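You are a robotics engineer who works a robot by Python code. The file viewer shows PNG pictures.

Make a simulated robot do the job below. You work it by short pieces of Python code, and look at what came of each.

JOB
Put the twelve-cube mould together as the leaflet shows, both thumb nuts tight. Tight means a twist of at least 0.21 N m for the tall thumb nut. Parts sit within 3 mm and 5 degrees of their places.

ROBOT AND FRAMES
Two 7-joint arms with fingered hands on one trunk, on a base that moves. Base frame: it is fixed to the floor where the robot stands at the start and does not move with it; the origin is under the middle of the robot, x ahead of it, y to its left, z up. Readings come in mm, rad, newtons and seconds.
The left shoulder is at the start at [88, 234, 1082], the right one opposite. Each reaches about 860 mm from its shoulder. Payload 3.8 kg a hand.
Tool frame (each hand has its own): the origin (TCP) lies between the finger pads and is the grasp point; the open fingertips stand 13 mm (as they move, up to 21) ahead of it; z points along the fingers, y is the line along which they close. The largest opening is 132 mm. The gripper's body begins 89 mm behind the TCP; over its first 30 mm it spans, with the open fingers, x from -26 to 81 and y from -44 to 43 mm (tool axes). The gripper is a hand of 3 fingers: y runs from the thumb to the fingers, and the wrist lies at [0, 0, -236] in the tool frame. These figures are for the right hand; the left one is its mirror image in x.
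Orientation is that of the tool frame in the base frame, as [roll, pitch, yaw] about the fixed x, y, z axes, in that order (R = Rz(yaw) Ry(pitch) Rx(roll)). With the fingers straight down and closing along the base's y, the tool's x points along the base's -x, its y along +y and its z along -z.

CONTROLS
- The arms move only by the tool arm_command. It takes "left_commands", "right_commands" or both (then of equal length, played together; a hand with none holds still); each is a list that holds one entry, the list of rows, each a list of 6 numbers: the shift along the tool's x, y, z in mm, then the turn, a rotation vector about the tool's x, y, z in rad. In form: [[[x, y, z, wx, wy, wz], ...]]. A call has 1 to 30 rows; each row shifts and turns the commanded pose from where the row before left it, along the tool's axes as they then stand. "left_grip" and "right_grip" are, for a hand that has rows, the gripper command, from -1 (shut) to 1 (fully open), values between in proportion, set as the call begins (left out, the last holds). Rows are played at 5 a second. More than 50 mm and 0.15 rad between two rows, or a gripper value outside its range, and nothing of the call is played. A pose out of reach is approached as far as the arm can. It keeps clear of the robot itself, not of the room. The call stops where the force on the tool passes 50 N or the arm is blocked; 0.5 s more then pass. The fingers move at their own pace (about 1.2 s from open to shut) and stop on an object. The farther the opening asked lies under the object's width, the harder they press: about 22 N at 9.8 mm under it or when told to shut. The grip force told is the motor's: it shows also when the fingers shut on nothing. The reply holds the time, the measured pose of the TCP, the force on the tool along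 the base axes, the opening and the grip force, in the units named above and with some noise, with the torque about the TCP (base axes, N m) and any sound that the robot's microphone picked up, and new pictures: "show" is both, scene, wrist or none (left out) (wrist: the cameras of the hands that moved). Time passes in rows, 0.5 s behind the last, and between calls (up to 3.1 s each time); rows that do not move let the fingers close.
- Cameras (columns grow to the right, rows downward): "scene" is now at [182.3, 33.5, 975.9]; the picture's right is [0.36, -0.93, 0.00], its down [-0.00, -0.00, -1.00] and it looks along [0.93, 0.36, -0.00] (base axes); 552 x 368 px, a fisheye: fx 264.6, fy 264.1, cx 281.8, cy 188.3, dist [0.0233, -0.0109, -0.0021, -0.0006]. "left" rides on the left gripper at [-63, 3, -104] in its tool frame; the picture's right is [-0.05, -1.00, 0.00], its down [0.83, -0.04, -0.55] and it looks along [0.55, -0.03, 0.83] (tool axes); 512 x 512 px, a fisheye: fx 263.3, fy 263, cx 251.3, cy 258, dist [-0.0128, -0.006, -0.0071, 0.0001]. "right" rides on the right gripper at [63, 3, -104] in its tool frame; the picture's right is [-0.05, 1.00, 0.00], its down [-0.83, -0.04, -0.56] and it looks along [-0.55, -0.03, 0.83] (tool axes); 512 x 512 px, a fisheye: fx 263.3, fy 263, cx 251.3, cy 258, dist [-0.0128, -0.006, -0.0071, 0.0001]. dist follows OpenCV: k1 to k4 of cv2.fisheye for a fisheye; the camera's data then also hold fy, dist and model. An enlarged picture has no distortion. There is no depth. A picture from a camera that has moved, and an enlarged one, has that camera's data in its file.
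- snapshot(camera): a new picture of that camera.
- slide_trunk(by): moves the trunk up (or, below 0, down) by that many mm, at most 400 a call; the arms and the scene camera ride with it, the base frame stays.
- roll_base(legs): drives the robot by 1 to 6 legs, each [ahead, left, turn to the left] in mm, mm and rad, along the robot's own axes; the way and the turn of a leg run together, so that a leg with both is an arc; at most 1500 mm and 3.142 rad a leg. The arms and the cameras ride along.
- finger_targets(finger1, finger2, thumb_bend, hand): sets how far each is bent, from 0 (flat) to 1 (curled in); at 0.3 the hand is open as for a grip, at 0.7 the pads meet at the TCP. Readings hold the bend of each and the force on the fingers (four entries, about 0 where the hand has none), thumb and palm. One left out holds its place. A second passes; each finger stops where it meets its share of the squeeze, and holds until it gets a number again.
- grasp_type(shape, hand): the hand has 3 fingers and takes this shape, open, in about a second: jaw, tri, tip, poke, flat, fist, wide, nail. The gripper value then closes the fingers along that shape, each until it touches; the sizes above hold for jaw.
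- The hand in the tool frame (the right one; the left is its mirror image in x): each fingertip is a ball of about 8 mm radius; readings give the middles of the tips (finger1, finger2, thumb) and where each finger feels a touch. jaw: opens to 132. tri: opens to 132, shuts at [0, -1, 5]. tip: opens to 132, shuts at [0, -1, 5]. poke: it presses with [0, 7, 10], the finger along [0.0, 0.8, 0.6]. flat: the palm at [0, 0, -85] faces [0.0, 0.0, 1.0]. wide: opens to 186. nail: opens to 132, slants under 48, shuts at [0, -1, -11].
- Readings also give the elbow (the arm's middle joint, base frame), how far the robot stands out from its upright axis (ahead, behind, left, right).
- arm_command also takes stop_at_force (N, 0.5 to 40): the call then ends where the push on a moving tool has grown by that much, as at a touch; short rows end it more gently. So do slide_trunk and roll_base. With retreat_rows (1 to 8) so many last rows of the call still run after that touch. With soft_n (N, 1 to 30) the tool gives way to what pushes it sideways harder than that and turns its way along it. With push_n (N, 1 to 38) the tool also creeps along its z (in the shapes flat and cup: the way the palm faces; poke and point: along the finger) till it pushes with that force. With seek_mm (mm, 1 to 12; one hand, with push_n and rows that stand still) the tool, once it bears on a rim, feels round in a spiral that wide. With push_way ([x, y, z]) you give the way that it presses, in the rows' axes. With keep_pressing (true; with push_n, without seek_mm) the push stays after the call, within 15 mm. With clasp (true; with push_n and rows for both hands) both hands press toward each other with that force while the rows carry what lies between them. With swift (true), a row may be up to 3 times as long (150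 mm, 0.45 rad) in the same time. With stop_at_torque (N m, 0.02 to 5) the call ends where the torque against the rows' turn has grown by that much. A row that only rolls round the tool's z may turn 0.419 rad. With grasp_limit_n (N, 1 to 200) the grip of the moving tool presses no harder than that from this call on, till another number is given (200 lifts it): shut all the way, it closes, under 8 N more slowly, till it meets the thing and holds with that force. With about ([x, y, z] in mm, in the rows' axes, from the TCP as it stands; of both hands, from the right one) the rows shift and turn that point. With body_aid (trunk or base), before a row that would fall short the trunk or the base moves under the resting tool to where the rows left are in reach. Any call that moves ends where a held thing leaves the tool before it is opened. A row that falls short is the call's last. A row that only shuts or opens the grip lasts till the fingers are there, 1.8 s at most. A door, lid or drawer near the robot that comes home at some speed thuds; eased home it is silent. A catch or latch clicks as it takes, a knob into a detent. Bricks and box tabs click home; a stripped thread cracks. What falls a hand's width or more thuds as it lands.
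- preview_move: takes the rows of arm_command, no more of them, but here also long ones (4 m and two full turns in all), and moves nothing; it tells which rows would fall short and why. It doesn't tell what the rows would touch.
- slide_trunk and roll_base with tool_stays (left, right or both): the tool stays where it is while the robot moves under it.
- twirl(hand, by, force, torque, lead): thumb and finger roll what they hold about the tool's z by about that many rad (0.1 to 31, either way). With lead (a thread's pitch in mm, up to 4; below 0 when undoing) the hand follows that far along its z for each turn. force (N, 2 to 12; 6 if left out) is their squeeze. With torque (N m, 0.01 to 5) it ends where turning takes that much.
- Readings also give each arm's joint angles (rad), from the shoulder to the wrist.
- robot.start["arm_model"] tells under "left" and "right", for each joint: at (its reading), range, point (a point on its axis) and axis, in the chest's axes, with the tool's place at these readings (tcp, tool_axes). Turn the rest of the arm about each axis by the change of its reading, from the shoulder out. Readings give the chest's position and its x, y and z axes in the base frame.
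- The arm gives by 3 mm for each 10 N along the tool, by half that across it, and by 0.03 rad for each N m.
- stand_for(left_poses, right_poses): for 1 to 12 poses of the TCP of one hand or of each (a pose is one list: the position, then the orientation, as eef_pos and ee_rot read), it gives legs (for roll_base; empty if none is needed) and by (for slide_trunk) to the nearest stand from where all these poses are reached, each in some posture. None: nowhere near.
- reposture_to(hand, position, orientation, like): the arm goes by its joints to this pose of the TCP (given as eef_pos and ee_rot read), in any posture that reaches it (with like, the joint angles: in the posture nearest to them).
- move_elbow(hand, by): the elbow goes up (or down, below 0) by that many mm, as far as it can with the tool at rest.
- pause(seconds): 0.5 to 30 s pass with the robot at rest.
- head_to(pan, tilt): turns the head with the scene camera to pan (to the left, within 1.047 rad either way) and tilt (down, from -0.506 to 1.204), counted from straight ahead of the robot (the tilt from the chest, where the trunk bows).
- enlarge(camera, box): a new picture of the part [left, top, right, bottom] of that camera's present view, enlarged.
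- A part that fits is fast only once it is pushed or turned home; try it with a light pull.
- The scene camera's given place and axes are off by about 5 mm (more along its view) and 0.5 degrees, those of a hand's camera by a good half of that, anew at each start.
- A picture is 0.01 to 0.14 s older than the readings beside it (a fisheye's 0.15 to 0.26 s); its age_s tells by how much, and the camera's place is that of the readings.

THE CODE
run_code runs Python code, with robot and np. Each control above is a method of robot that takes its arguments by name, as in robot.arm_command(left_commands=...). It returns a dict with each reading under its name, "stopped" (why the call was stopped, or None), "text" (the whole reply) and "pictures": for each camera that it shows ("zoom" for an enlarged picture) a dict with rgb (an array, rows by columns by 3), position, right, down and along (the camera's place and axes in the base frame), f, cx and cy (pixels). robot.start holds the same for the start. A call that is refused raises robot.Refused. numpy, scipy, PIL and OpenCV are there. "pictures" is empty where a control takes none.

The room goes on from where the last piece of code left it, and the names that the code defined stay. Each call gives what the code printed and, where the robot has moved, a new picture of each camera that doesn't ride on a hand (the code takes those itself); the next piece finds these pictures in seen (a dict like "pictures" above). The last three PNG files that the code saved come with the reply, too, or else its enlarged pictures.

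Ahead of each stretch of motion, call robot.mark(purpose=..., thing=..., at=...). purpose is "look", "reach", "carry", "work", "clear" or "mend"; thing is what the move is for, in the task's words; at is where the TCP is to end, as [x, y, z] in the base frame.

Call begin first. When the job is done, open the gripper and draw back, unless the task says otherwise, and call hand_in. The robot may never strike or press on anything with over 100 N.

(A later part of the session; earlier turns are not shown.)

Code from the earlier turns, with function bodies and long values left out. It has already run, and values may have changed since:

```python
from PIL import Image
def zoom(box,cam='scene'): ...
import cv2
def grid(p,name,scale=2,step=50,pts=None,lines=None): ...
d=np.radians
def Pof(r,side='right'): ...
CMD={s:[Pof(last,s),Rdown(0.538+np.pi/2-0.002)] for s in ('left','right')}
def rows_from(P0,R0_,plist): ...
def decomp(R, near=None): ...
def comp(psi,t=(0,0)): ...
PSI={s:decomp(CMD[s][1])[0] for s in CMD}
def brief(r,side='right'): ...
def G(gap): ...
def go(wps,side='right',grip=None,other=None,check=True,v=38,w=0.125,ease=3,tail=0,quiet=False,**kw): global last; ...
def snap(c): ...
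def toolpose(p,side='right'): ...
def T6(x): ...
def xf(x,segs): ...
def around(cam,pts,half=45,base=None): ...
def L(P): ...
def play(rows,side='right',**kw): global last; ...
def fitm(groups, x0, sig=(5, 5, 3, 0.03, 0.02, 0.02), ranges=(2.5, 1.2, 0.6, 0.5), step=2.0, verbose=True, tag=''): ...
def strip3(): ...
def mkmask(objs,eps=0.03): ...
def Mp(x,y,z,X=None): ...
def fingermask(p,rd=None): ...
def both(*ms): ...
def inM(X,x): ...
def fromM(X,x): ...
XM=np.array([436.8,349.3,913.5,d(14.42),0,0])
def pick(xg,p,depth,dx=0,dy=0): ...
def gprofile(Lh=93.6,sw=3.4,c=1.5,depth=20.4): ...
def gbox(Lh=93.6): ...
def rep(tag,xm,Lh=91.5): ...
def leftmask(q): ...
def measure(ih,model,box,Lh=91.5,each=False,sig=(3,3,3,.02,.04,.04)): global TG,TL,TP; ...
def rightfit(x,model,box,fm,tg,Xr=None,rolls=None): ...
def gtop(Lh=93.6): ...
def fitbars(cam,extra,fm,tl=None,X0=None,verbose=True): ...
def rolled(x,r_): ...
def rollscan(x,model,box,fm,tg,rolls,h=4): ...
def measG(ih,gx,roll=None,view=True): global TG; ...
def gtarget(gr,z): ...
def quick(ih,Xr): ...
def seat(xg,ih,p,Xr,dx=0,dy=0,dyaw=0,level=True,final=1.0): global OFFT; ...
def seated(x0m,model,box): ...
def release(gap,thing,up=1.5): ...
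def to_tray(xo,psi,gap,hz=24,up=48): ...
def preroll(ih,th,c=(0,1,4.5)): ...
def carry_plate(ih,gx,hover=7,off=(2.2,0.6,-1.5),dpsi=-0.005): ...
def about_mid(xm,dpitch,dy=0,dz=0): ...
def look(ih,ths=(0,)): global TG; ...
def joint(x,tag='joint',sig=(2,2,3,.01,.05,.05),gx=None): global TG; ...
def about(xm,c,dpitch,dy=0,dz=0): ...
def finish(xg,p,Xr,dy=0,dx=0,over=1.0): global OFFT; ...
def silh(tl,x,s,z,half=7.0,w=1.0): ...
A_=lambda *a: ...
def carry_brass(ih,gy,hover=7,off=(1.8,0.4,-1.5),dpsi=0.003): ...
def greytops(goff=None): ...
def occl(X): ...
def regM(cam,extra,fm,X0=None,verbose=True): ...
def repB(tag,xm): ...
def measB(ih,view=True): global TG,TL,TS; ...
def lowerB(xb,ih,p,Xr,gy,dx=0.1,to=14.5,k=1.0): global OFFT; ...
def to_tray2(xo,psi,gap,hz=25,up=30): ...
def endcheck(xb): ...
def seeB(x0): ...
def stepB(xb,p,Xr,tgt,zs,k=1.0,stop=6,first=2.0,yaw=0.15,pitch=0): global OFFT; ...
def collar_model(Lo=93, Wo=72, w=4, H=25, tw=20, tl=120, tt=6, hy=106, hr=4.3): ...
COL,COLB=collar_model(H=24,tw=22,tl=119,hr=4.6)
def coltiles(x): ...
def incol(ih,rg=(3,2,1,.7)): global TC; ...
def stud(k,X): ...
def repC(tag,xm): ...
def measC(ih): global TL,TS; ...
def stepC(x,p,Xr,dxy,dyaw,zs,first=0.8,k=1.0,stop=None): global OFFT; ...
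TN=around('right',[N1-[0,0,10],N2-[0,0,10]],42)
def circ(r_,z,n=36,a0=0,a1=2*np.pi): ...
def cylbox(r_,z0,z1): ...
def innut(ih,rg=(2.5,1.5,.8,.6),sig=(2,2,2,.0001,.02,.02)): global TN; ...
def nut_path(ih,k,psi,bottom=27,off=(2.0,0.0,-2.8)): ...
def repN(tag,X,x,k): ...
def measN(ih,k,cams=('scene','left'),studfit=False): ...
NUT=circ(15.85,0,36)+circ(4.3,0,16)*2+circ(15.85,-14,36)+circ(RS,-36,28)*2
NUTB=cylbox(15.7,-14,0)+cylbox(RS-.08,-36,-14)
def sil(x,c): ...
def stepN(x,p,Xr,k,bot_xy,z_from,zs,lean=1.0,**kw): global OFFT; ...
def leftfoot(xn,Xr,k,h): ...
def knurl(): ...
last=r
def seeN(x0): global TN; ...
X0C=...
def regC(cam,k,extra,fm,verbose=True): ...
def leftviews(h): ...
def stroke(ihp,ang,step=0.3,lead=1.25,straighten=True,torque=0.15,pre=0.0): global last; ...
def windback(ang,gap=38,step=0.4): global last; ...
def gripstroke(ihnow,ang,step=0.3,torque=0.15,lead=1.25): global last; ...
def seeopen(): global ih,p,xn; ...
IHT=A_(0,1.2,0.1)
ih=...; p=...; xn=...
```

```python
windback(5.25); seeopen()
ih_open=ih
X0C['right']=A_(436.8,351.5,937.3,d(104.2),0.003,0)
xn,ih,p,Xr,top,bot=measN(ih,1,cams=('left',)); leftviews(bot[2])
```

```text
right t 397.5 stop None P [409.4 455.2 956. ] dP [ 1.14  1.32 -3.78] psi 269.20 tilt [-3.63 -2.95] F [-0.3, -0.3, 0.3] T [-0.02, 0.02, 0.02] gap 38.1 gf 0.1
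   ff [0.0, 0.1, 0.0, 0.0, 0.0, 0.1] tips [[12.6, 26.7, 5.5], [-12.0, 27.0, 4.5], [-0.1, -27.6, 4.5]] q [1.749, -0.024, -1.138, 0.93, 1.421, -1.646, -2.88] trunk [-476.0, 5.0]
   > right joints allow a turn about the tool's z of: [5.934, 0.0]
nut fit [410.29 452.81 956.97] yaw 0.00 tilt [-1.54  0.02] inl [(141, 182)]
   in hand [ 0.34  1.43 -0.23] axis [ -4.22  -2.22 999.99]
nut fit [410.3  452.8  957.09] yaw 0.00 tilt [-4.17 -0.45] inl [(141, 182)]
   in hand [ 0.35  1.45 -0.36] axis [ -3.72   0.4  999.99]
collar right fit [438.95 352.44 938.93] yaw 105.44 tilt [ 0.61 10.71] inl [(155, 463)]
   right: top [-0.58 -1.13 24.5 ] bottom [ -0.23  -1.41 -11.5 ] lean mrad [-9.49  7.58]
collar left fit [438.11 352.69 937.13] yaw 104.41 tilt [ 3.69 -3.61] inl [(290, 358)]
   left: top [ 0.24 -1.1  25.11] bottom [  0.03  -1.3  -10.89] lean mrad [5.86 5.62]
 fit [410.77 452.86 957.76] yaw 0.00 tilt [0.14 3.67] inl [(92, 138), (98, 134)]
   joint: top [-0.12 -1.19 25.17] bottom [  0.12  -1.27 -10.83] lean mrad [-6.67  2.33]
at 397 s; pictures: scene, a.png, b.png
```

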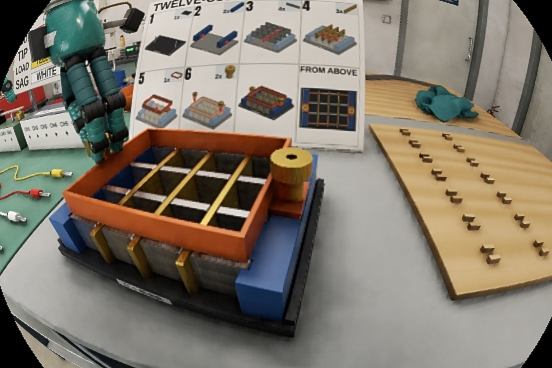

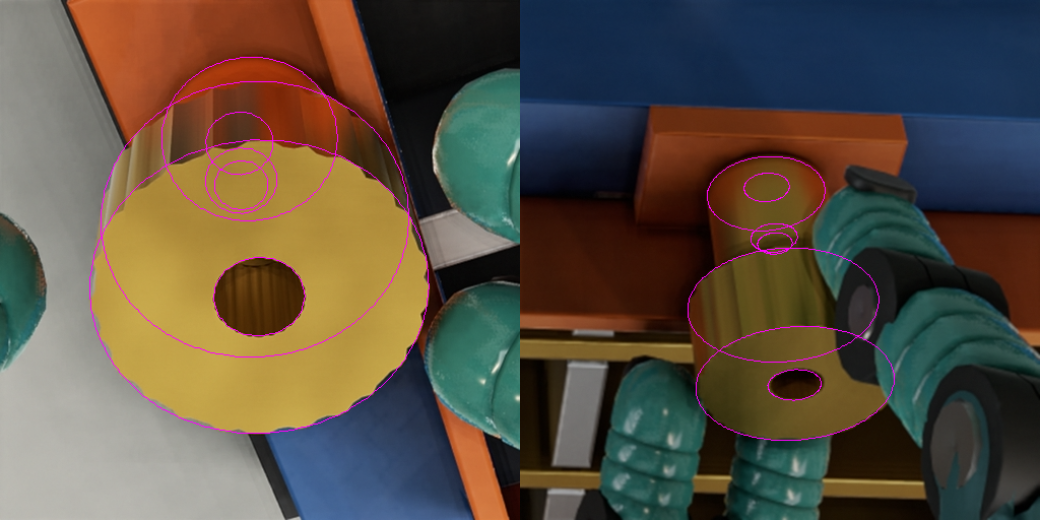

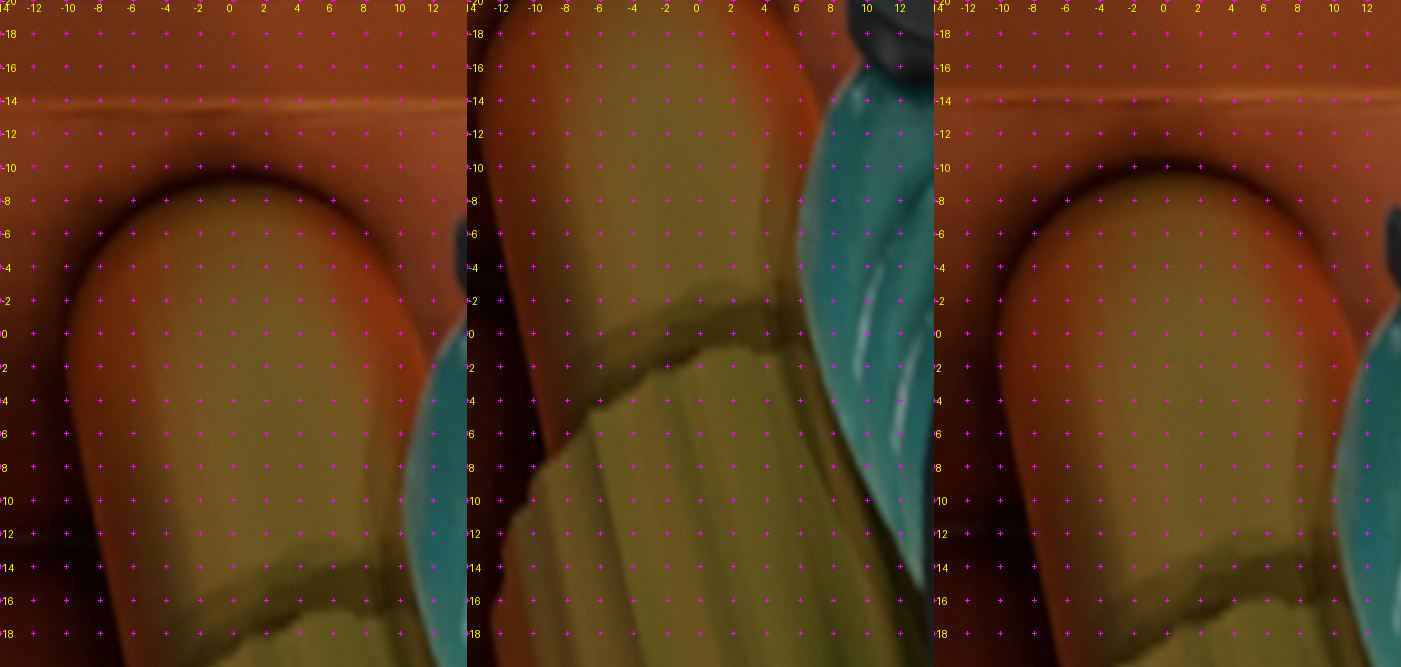

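```python
IHT=A_(0,1.2,0.0)
r=gripstroke(ih_open[0],3.4)
assert not r['stopped']
rows=[[0,0,0.012,0,0,0.06]]+[[0,0,0.018,0,0,0.1]]*23
r=robot.arm_command(right_commands=[rows],about=[0,1.2,0],stop_at_torque=0.27); last=r; brief(r,'right'); print(r['stopped'])
```

```text
right t 402.3 stop None P [410.8 451.8 953.3] dP [ 2.61  0.48 -5.97] psi 73.75 tilt [-4.81  3.48] F [1.3, -2.6, 0.7] T [0.0, -0.03, 0.01] gap 22.9 gf 22.5
   ff [10.5, 11.3, 0.0, 0.0, 23.1, 0.0] tips [[12.2, 19.2, 5.6], [-12.5, 19.2, 4.3], [0.1, -19.6, 4.3]] q [1.681, -0.047, -1.025, 0.941, 1.293, -1.714, 0.517] trunk [-476.0, 5.0]
   > right_touch: [[9.1, 13.9, 4.7], [-8.9, 14.1, 5.6], [0.2, -14.4, 3.8]]
   > right joints allow a turn about the tool's z of: [2.618, -3.491]
right t 406.4 stop stopped in row 18 (right hand): the torque grew by the amount asked; the commanded pose is now the measured one P [408.2 452.4 954.7] dP [ 0.01  1.08 -4.57] psi -20.79 tilt [-5.4   2.68] F [-0.5, 0.1, 1.0] T [-0.02, -0.03, 0.19] gap 23.1 gf 22.0
   ff [12.6, 10.4, 0.0, 0.1, 21.5, 0.0] tips [[12.2, 19.2, 5.6], [-12.5, 19.2, 4.3], [0.1, -19.6, 4.3]] q [1.628, -0.096, -0.895, 0.932, 1.141, -1.789, 2.142] trunk [-476.0, 6.0]
   > right_touch: [[7.9, 15.5, 5.3], [-9.1, 14.1, 5.4], [0.6, -14.5, 3.9]]
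   > right joints allow a turn about the tool's z of: [0.873, -5.061]
   > stopped in row 18 (right hand): the torque grew by the amount asked; the commanded pose is now the measured one
stopped in row 18 (right hand): the torque grew by the amount asked; the commanded pose is now the measured one
at 406 s; pictures: scene
```

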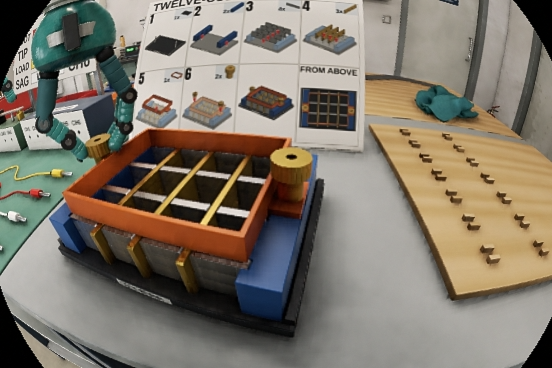

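```python
rows=[[0,0,0,0,0,0.01]]*6+[[0.]*6]*2
r=robot.arm_command(right_commands=[rows],about=[0,1.2,0],stop_at_torque=0.22); last=r; brief(r,'right'); print(r['stopped'])
q=around('left',[Mp(0,105.5,20)],24)[0]; q2=around('scene',[Mp(0,100,30)],28)[0]
Image.fromarray(np.hstack([cv2.resize(z['rgb'],(700,700),interpolation=cv2.INTER_CUBIC) for z in (q,q2)])).save('a.png')
```

```text
right t 409.3 stop None P [408.1 452.5 954.6] dP [-0.09  1.18 -4.67] psi -24.05 tilt [-9.78  2.62] F [0.6, 0.4, -0.2] T [0.0, -0.03, 0.38] gap 23.1 gf 21.6
   ff [15.0, 10.6, 0.1, 0.1, 22.7, 0.0] tips [[12.2, 19.2, 5.6], [-12.5, 19.2, 4.3], [0.1, -19.6, 4.3]] q [1.628, -0.101, -0.888, 0.922, 1.136, -1.792, 2.192] trunk [-476.0, 6.0]
   > right_touch: [[7.7, 15.4, 4.8], [-9.4, 15.0, 4.5], [1.0, -14.6, 4.0]]
   > right joints allow a turn about the tool's z of: [0.873, -5.236]
None
at 409 s; pictures: scene, a.png
```

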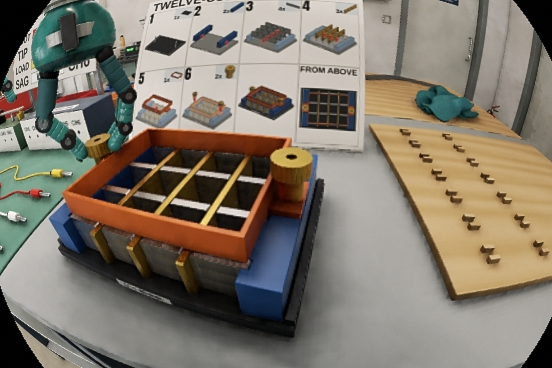

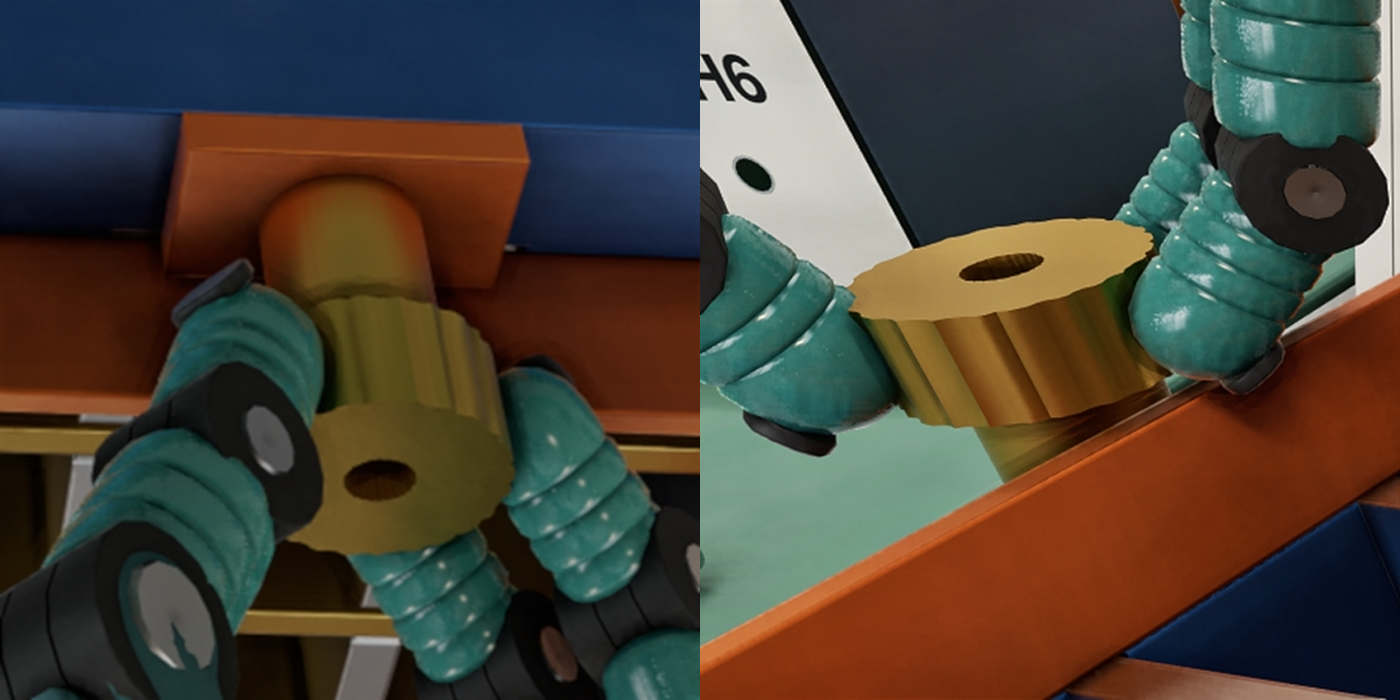

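```python
p=snap('right'); P,R=toolpose(p); CMD['right']=[Pof(last).copy(),R.copy()]; PSI['right']=decomp(R,d(-24))[0]
P0,R0=CMD['right']; T=Mp(35,-30,200)
robot.mark(purpose='clear',thing='second thumb nut',at=L(T))
play([[0.]*6]*2+rows_from(P0,R0,[(P0+[0,0,5],R0),(P0+[0,0,17],R0),(P0+[0,0,32],R0)]),right_grip=G(48))
P1=CMD['right'][0]
r=go([(P1*.8+T*.2+[0,0,20],d(-17)),(T,d(10),(0,0))],v=36,ease=2,grip=1.0,tail=1)
p=snap('right'); grid(p,'a.png')
q=zoom([40,110,340,345]); q2=zoom([205,290,375,420],'left')
Image.fromarray(cv2.resize(q['rgb'],None,fx=2,fy=2,interpolation=cv2.INTER_CUBIC)).save('b.png'); Image.fromarray(cv2.resize(q2['rgb'],None,fx=1.6,fy=1.6,interpolation=cv2.INTER_CUBIC)).save('c.png')
```

```text
right t 411.6 stop None P [409.5 453.2 985.6] dP [ 1.4  0.7 -1. ] psi -24.74 tilt [-8.42  5.63] F [0.3, 0.0, 0.6] T [0.02, 0.0, 0.05] gap 47.5 gf 0.1
   ff [0.0, 0.0, 0.0, 0.0, 0.0, 0.1] tips [[12.3, 32.5, 5.3], [-12.0, 32.0, 6.1], [-0.1, -32.7, 3.7]] q [1.682, -0.094, -0.845, 0.913, 1.157, -1.84, 2.203] trunk [-476.0, 6.0]
   > right joints allow a turn about the tool's z of: [0.873, -5.236]
rows 9
right t 413.5 stop None P [ 477.8  328.  1113.3] dP [-0.37 -0.96 -0.2 ] psi 9.24 tilt [ 7.49 -2.42] F [-0.8, -0.1, -0.3] T [0.01, -0.04, 0.01] gap 130.4 gf 0.1
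   ff [0.1, 0.1, 0.0, 0.0, 0.0, 0.1] tips [[12.1, 74.3, 5.0], [-11.8, 73.5, 4.6], [-0.5, -74.8, 4.6]] q [1.923, 0.524, -1.138, 1.45, 1.794, -1.768, 1.754] trunk [-476.0, 6.0]
   > right joints allow a turn about the tool's z of: [1.222, -4.712]
at 414 s; pictures: scene, a.png, b.png, c.png
```

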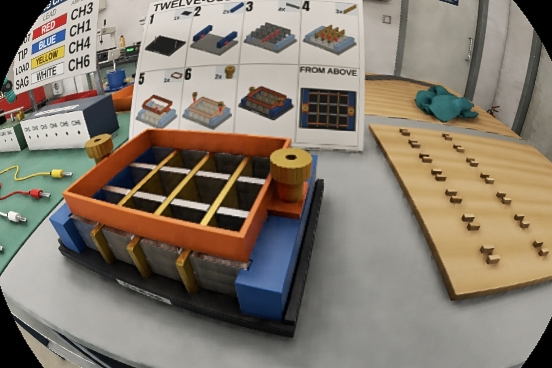

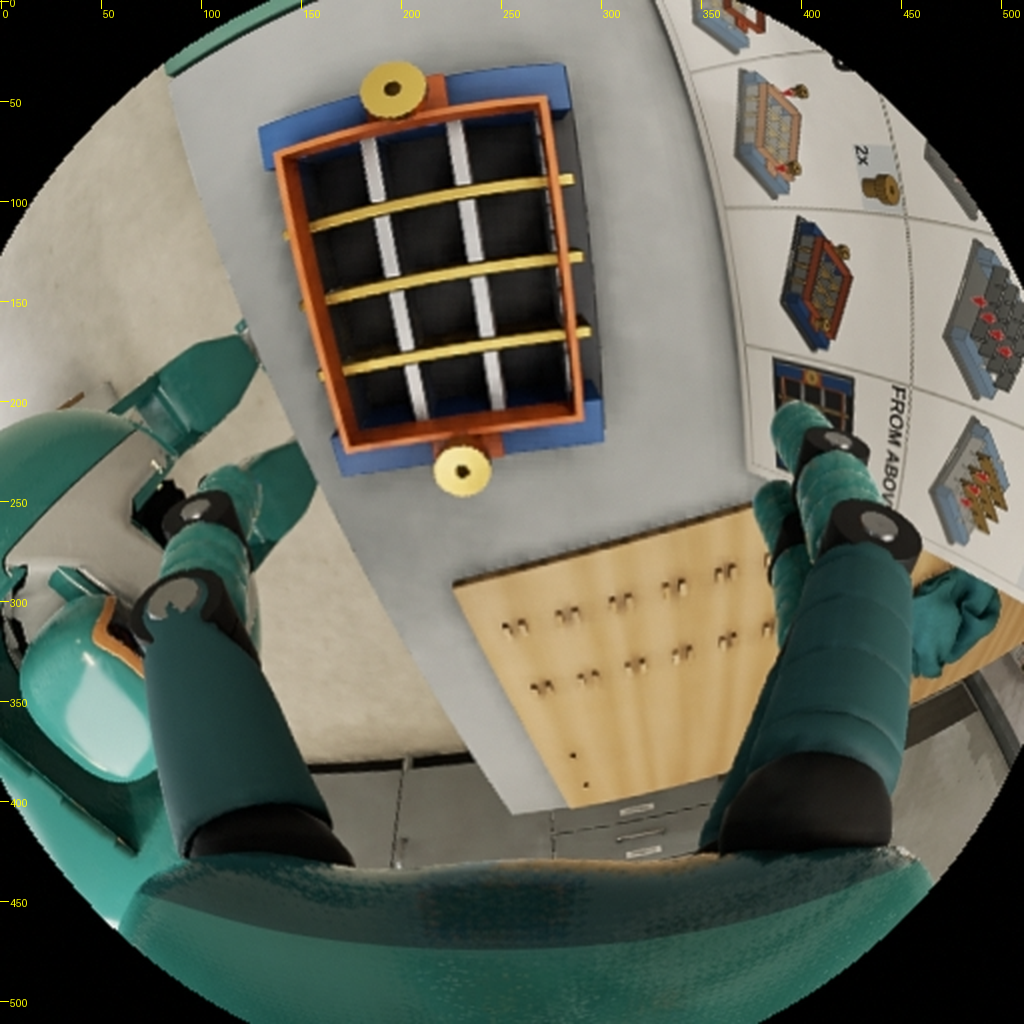

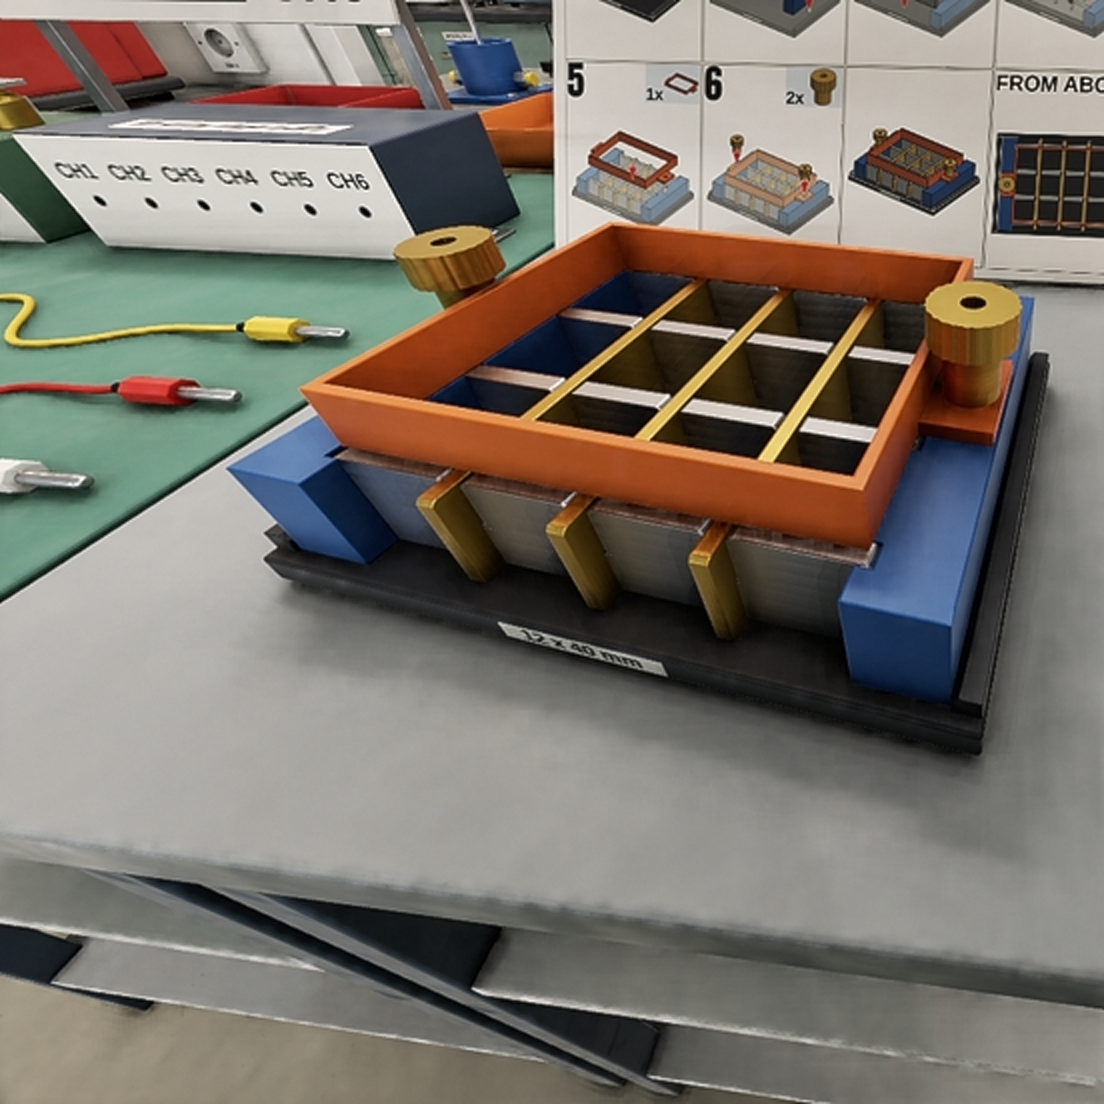

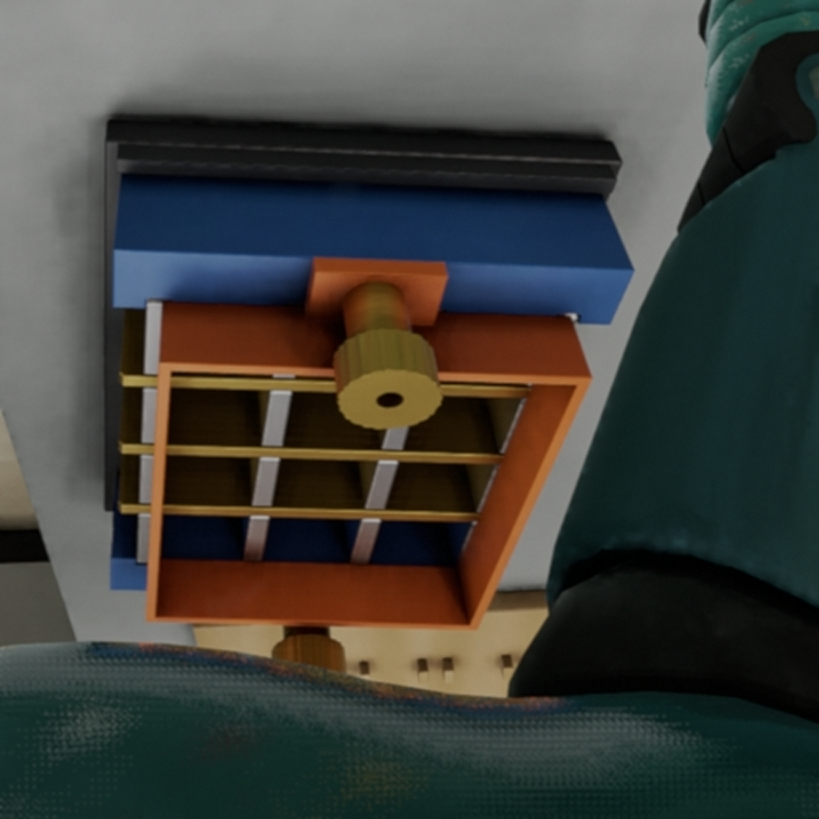

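```python
fm=fingermask(p); Xc0=fromM(XM,[1.2,0.8,23.6,d(89.75),0,0]); nn=[np.r_[Mp(0.6,105.5*k,42),0,0,0] for k in (1,-1)]
ex=[(Xc0,COLB)]+[(n,NUTB) for n in nn]
for cam in ('right','scene'):
    X,tl=regM(cam,ex,fm); c0=fromM(X,[1.2,0.8,23.6,d(89.75),0,0]); nn=[np.r_[Mp(0.6,105.5*k,42,X),0,0,0] for k in (1,-1)]
    mk=both(mkmask([(c0,COLB)]+[(n,NUTB) for n in nn]),fm)
    c=fitm([(tl,COL,mk)],c0,sig=(2,2,1,.01,.004,.004),ranges=(2,1.2,.8),verbose=False); repC(cam+' collar',inM(X,c))
    for n in nn:
        try: print('   nut top',inM(X,fitm([(around(cam,[n[:3]-[0,0,10]],36),NUT,mk)],n,sig=(1,1,1,1e-4,.004,.004),ranges=(2,1.2,.8),verbose=False))[:3])
        except Exception as e: print(e)
t,R=T6(X); 
```

```text
mould right fit [436.61 347.94 914.57] yaw 14.26 tilt [-10.24  -4.64] inl [(83, 182), (152, 271)]
   right collar: [ 1.28 -0.21 22.84] yaw 90.03 tilt [10.33  5.1 ] holes L/R [  1.1  106.03  -0.06] [   1.22 -105.96   -2.25]
   nut top [  0.88 104.51  42.32]
   nut top [   0.95 -106.74   40.98]
mould scene fit [435.86 349.27 915.26] yaw 14.50 tilt [3.21 0.44] inl [(115, 150), (221, 287)]
   scene collar: [ 1.76  1.75 23.31] yaw 89.72 tilt [-4.13 -0.5 ] holes L/R [  2.29 107.65  -1.12] [   1.25 -104.34   -0.25]
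   nut top [  1.15 105.95  41.23]
   nut top [   1.32 -104.9    41.44]
at 414 s; pictures: 3025_zoom.png, 3027_zoom.png, 3029_zoom.png
```

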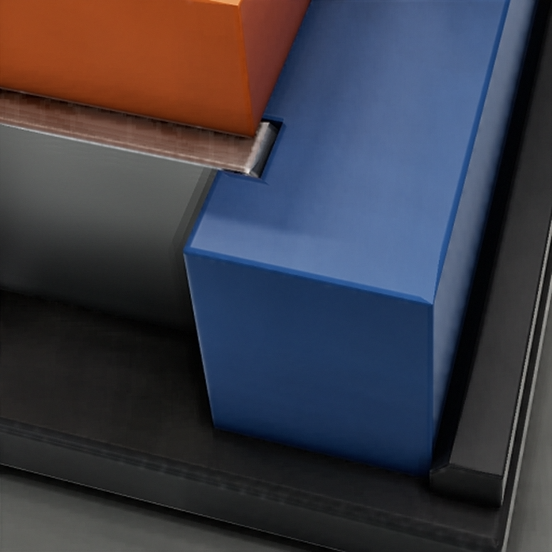

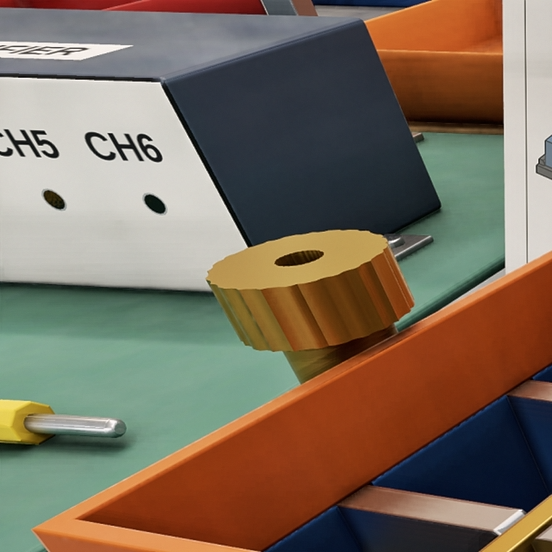

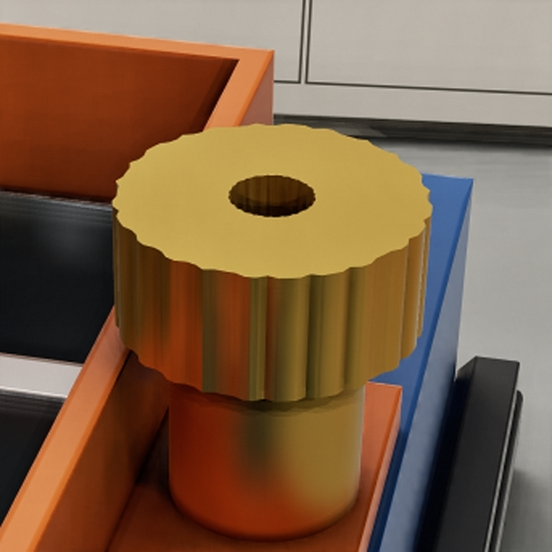

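Request:
hand_in()

```text
Handed in.
```

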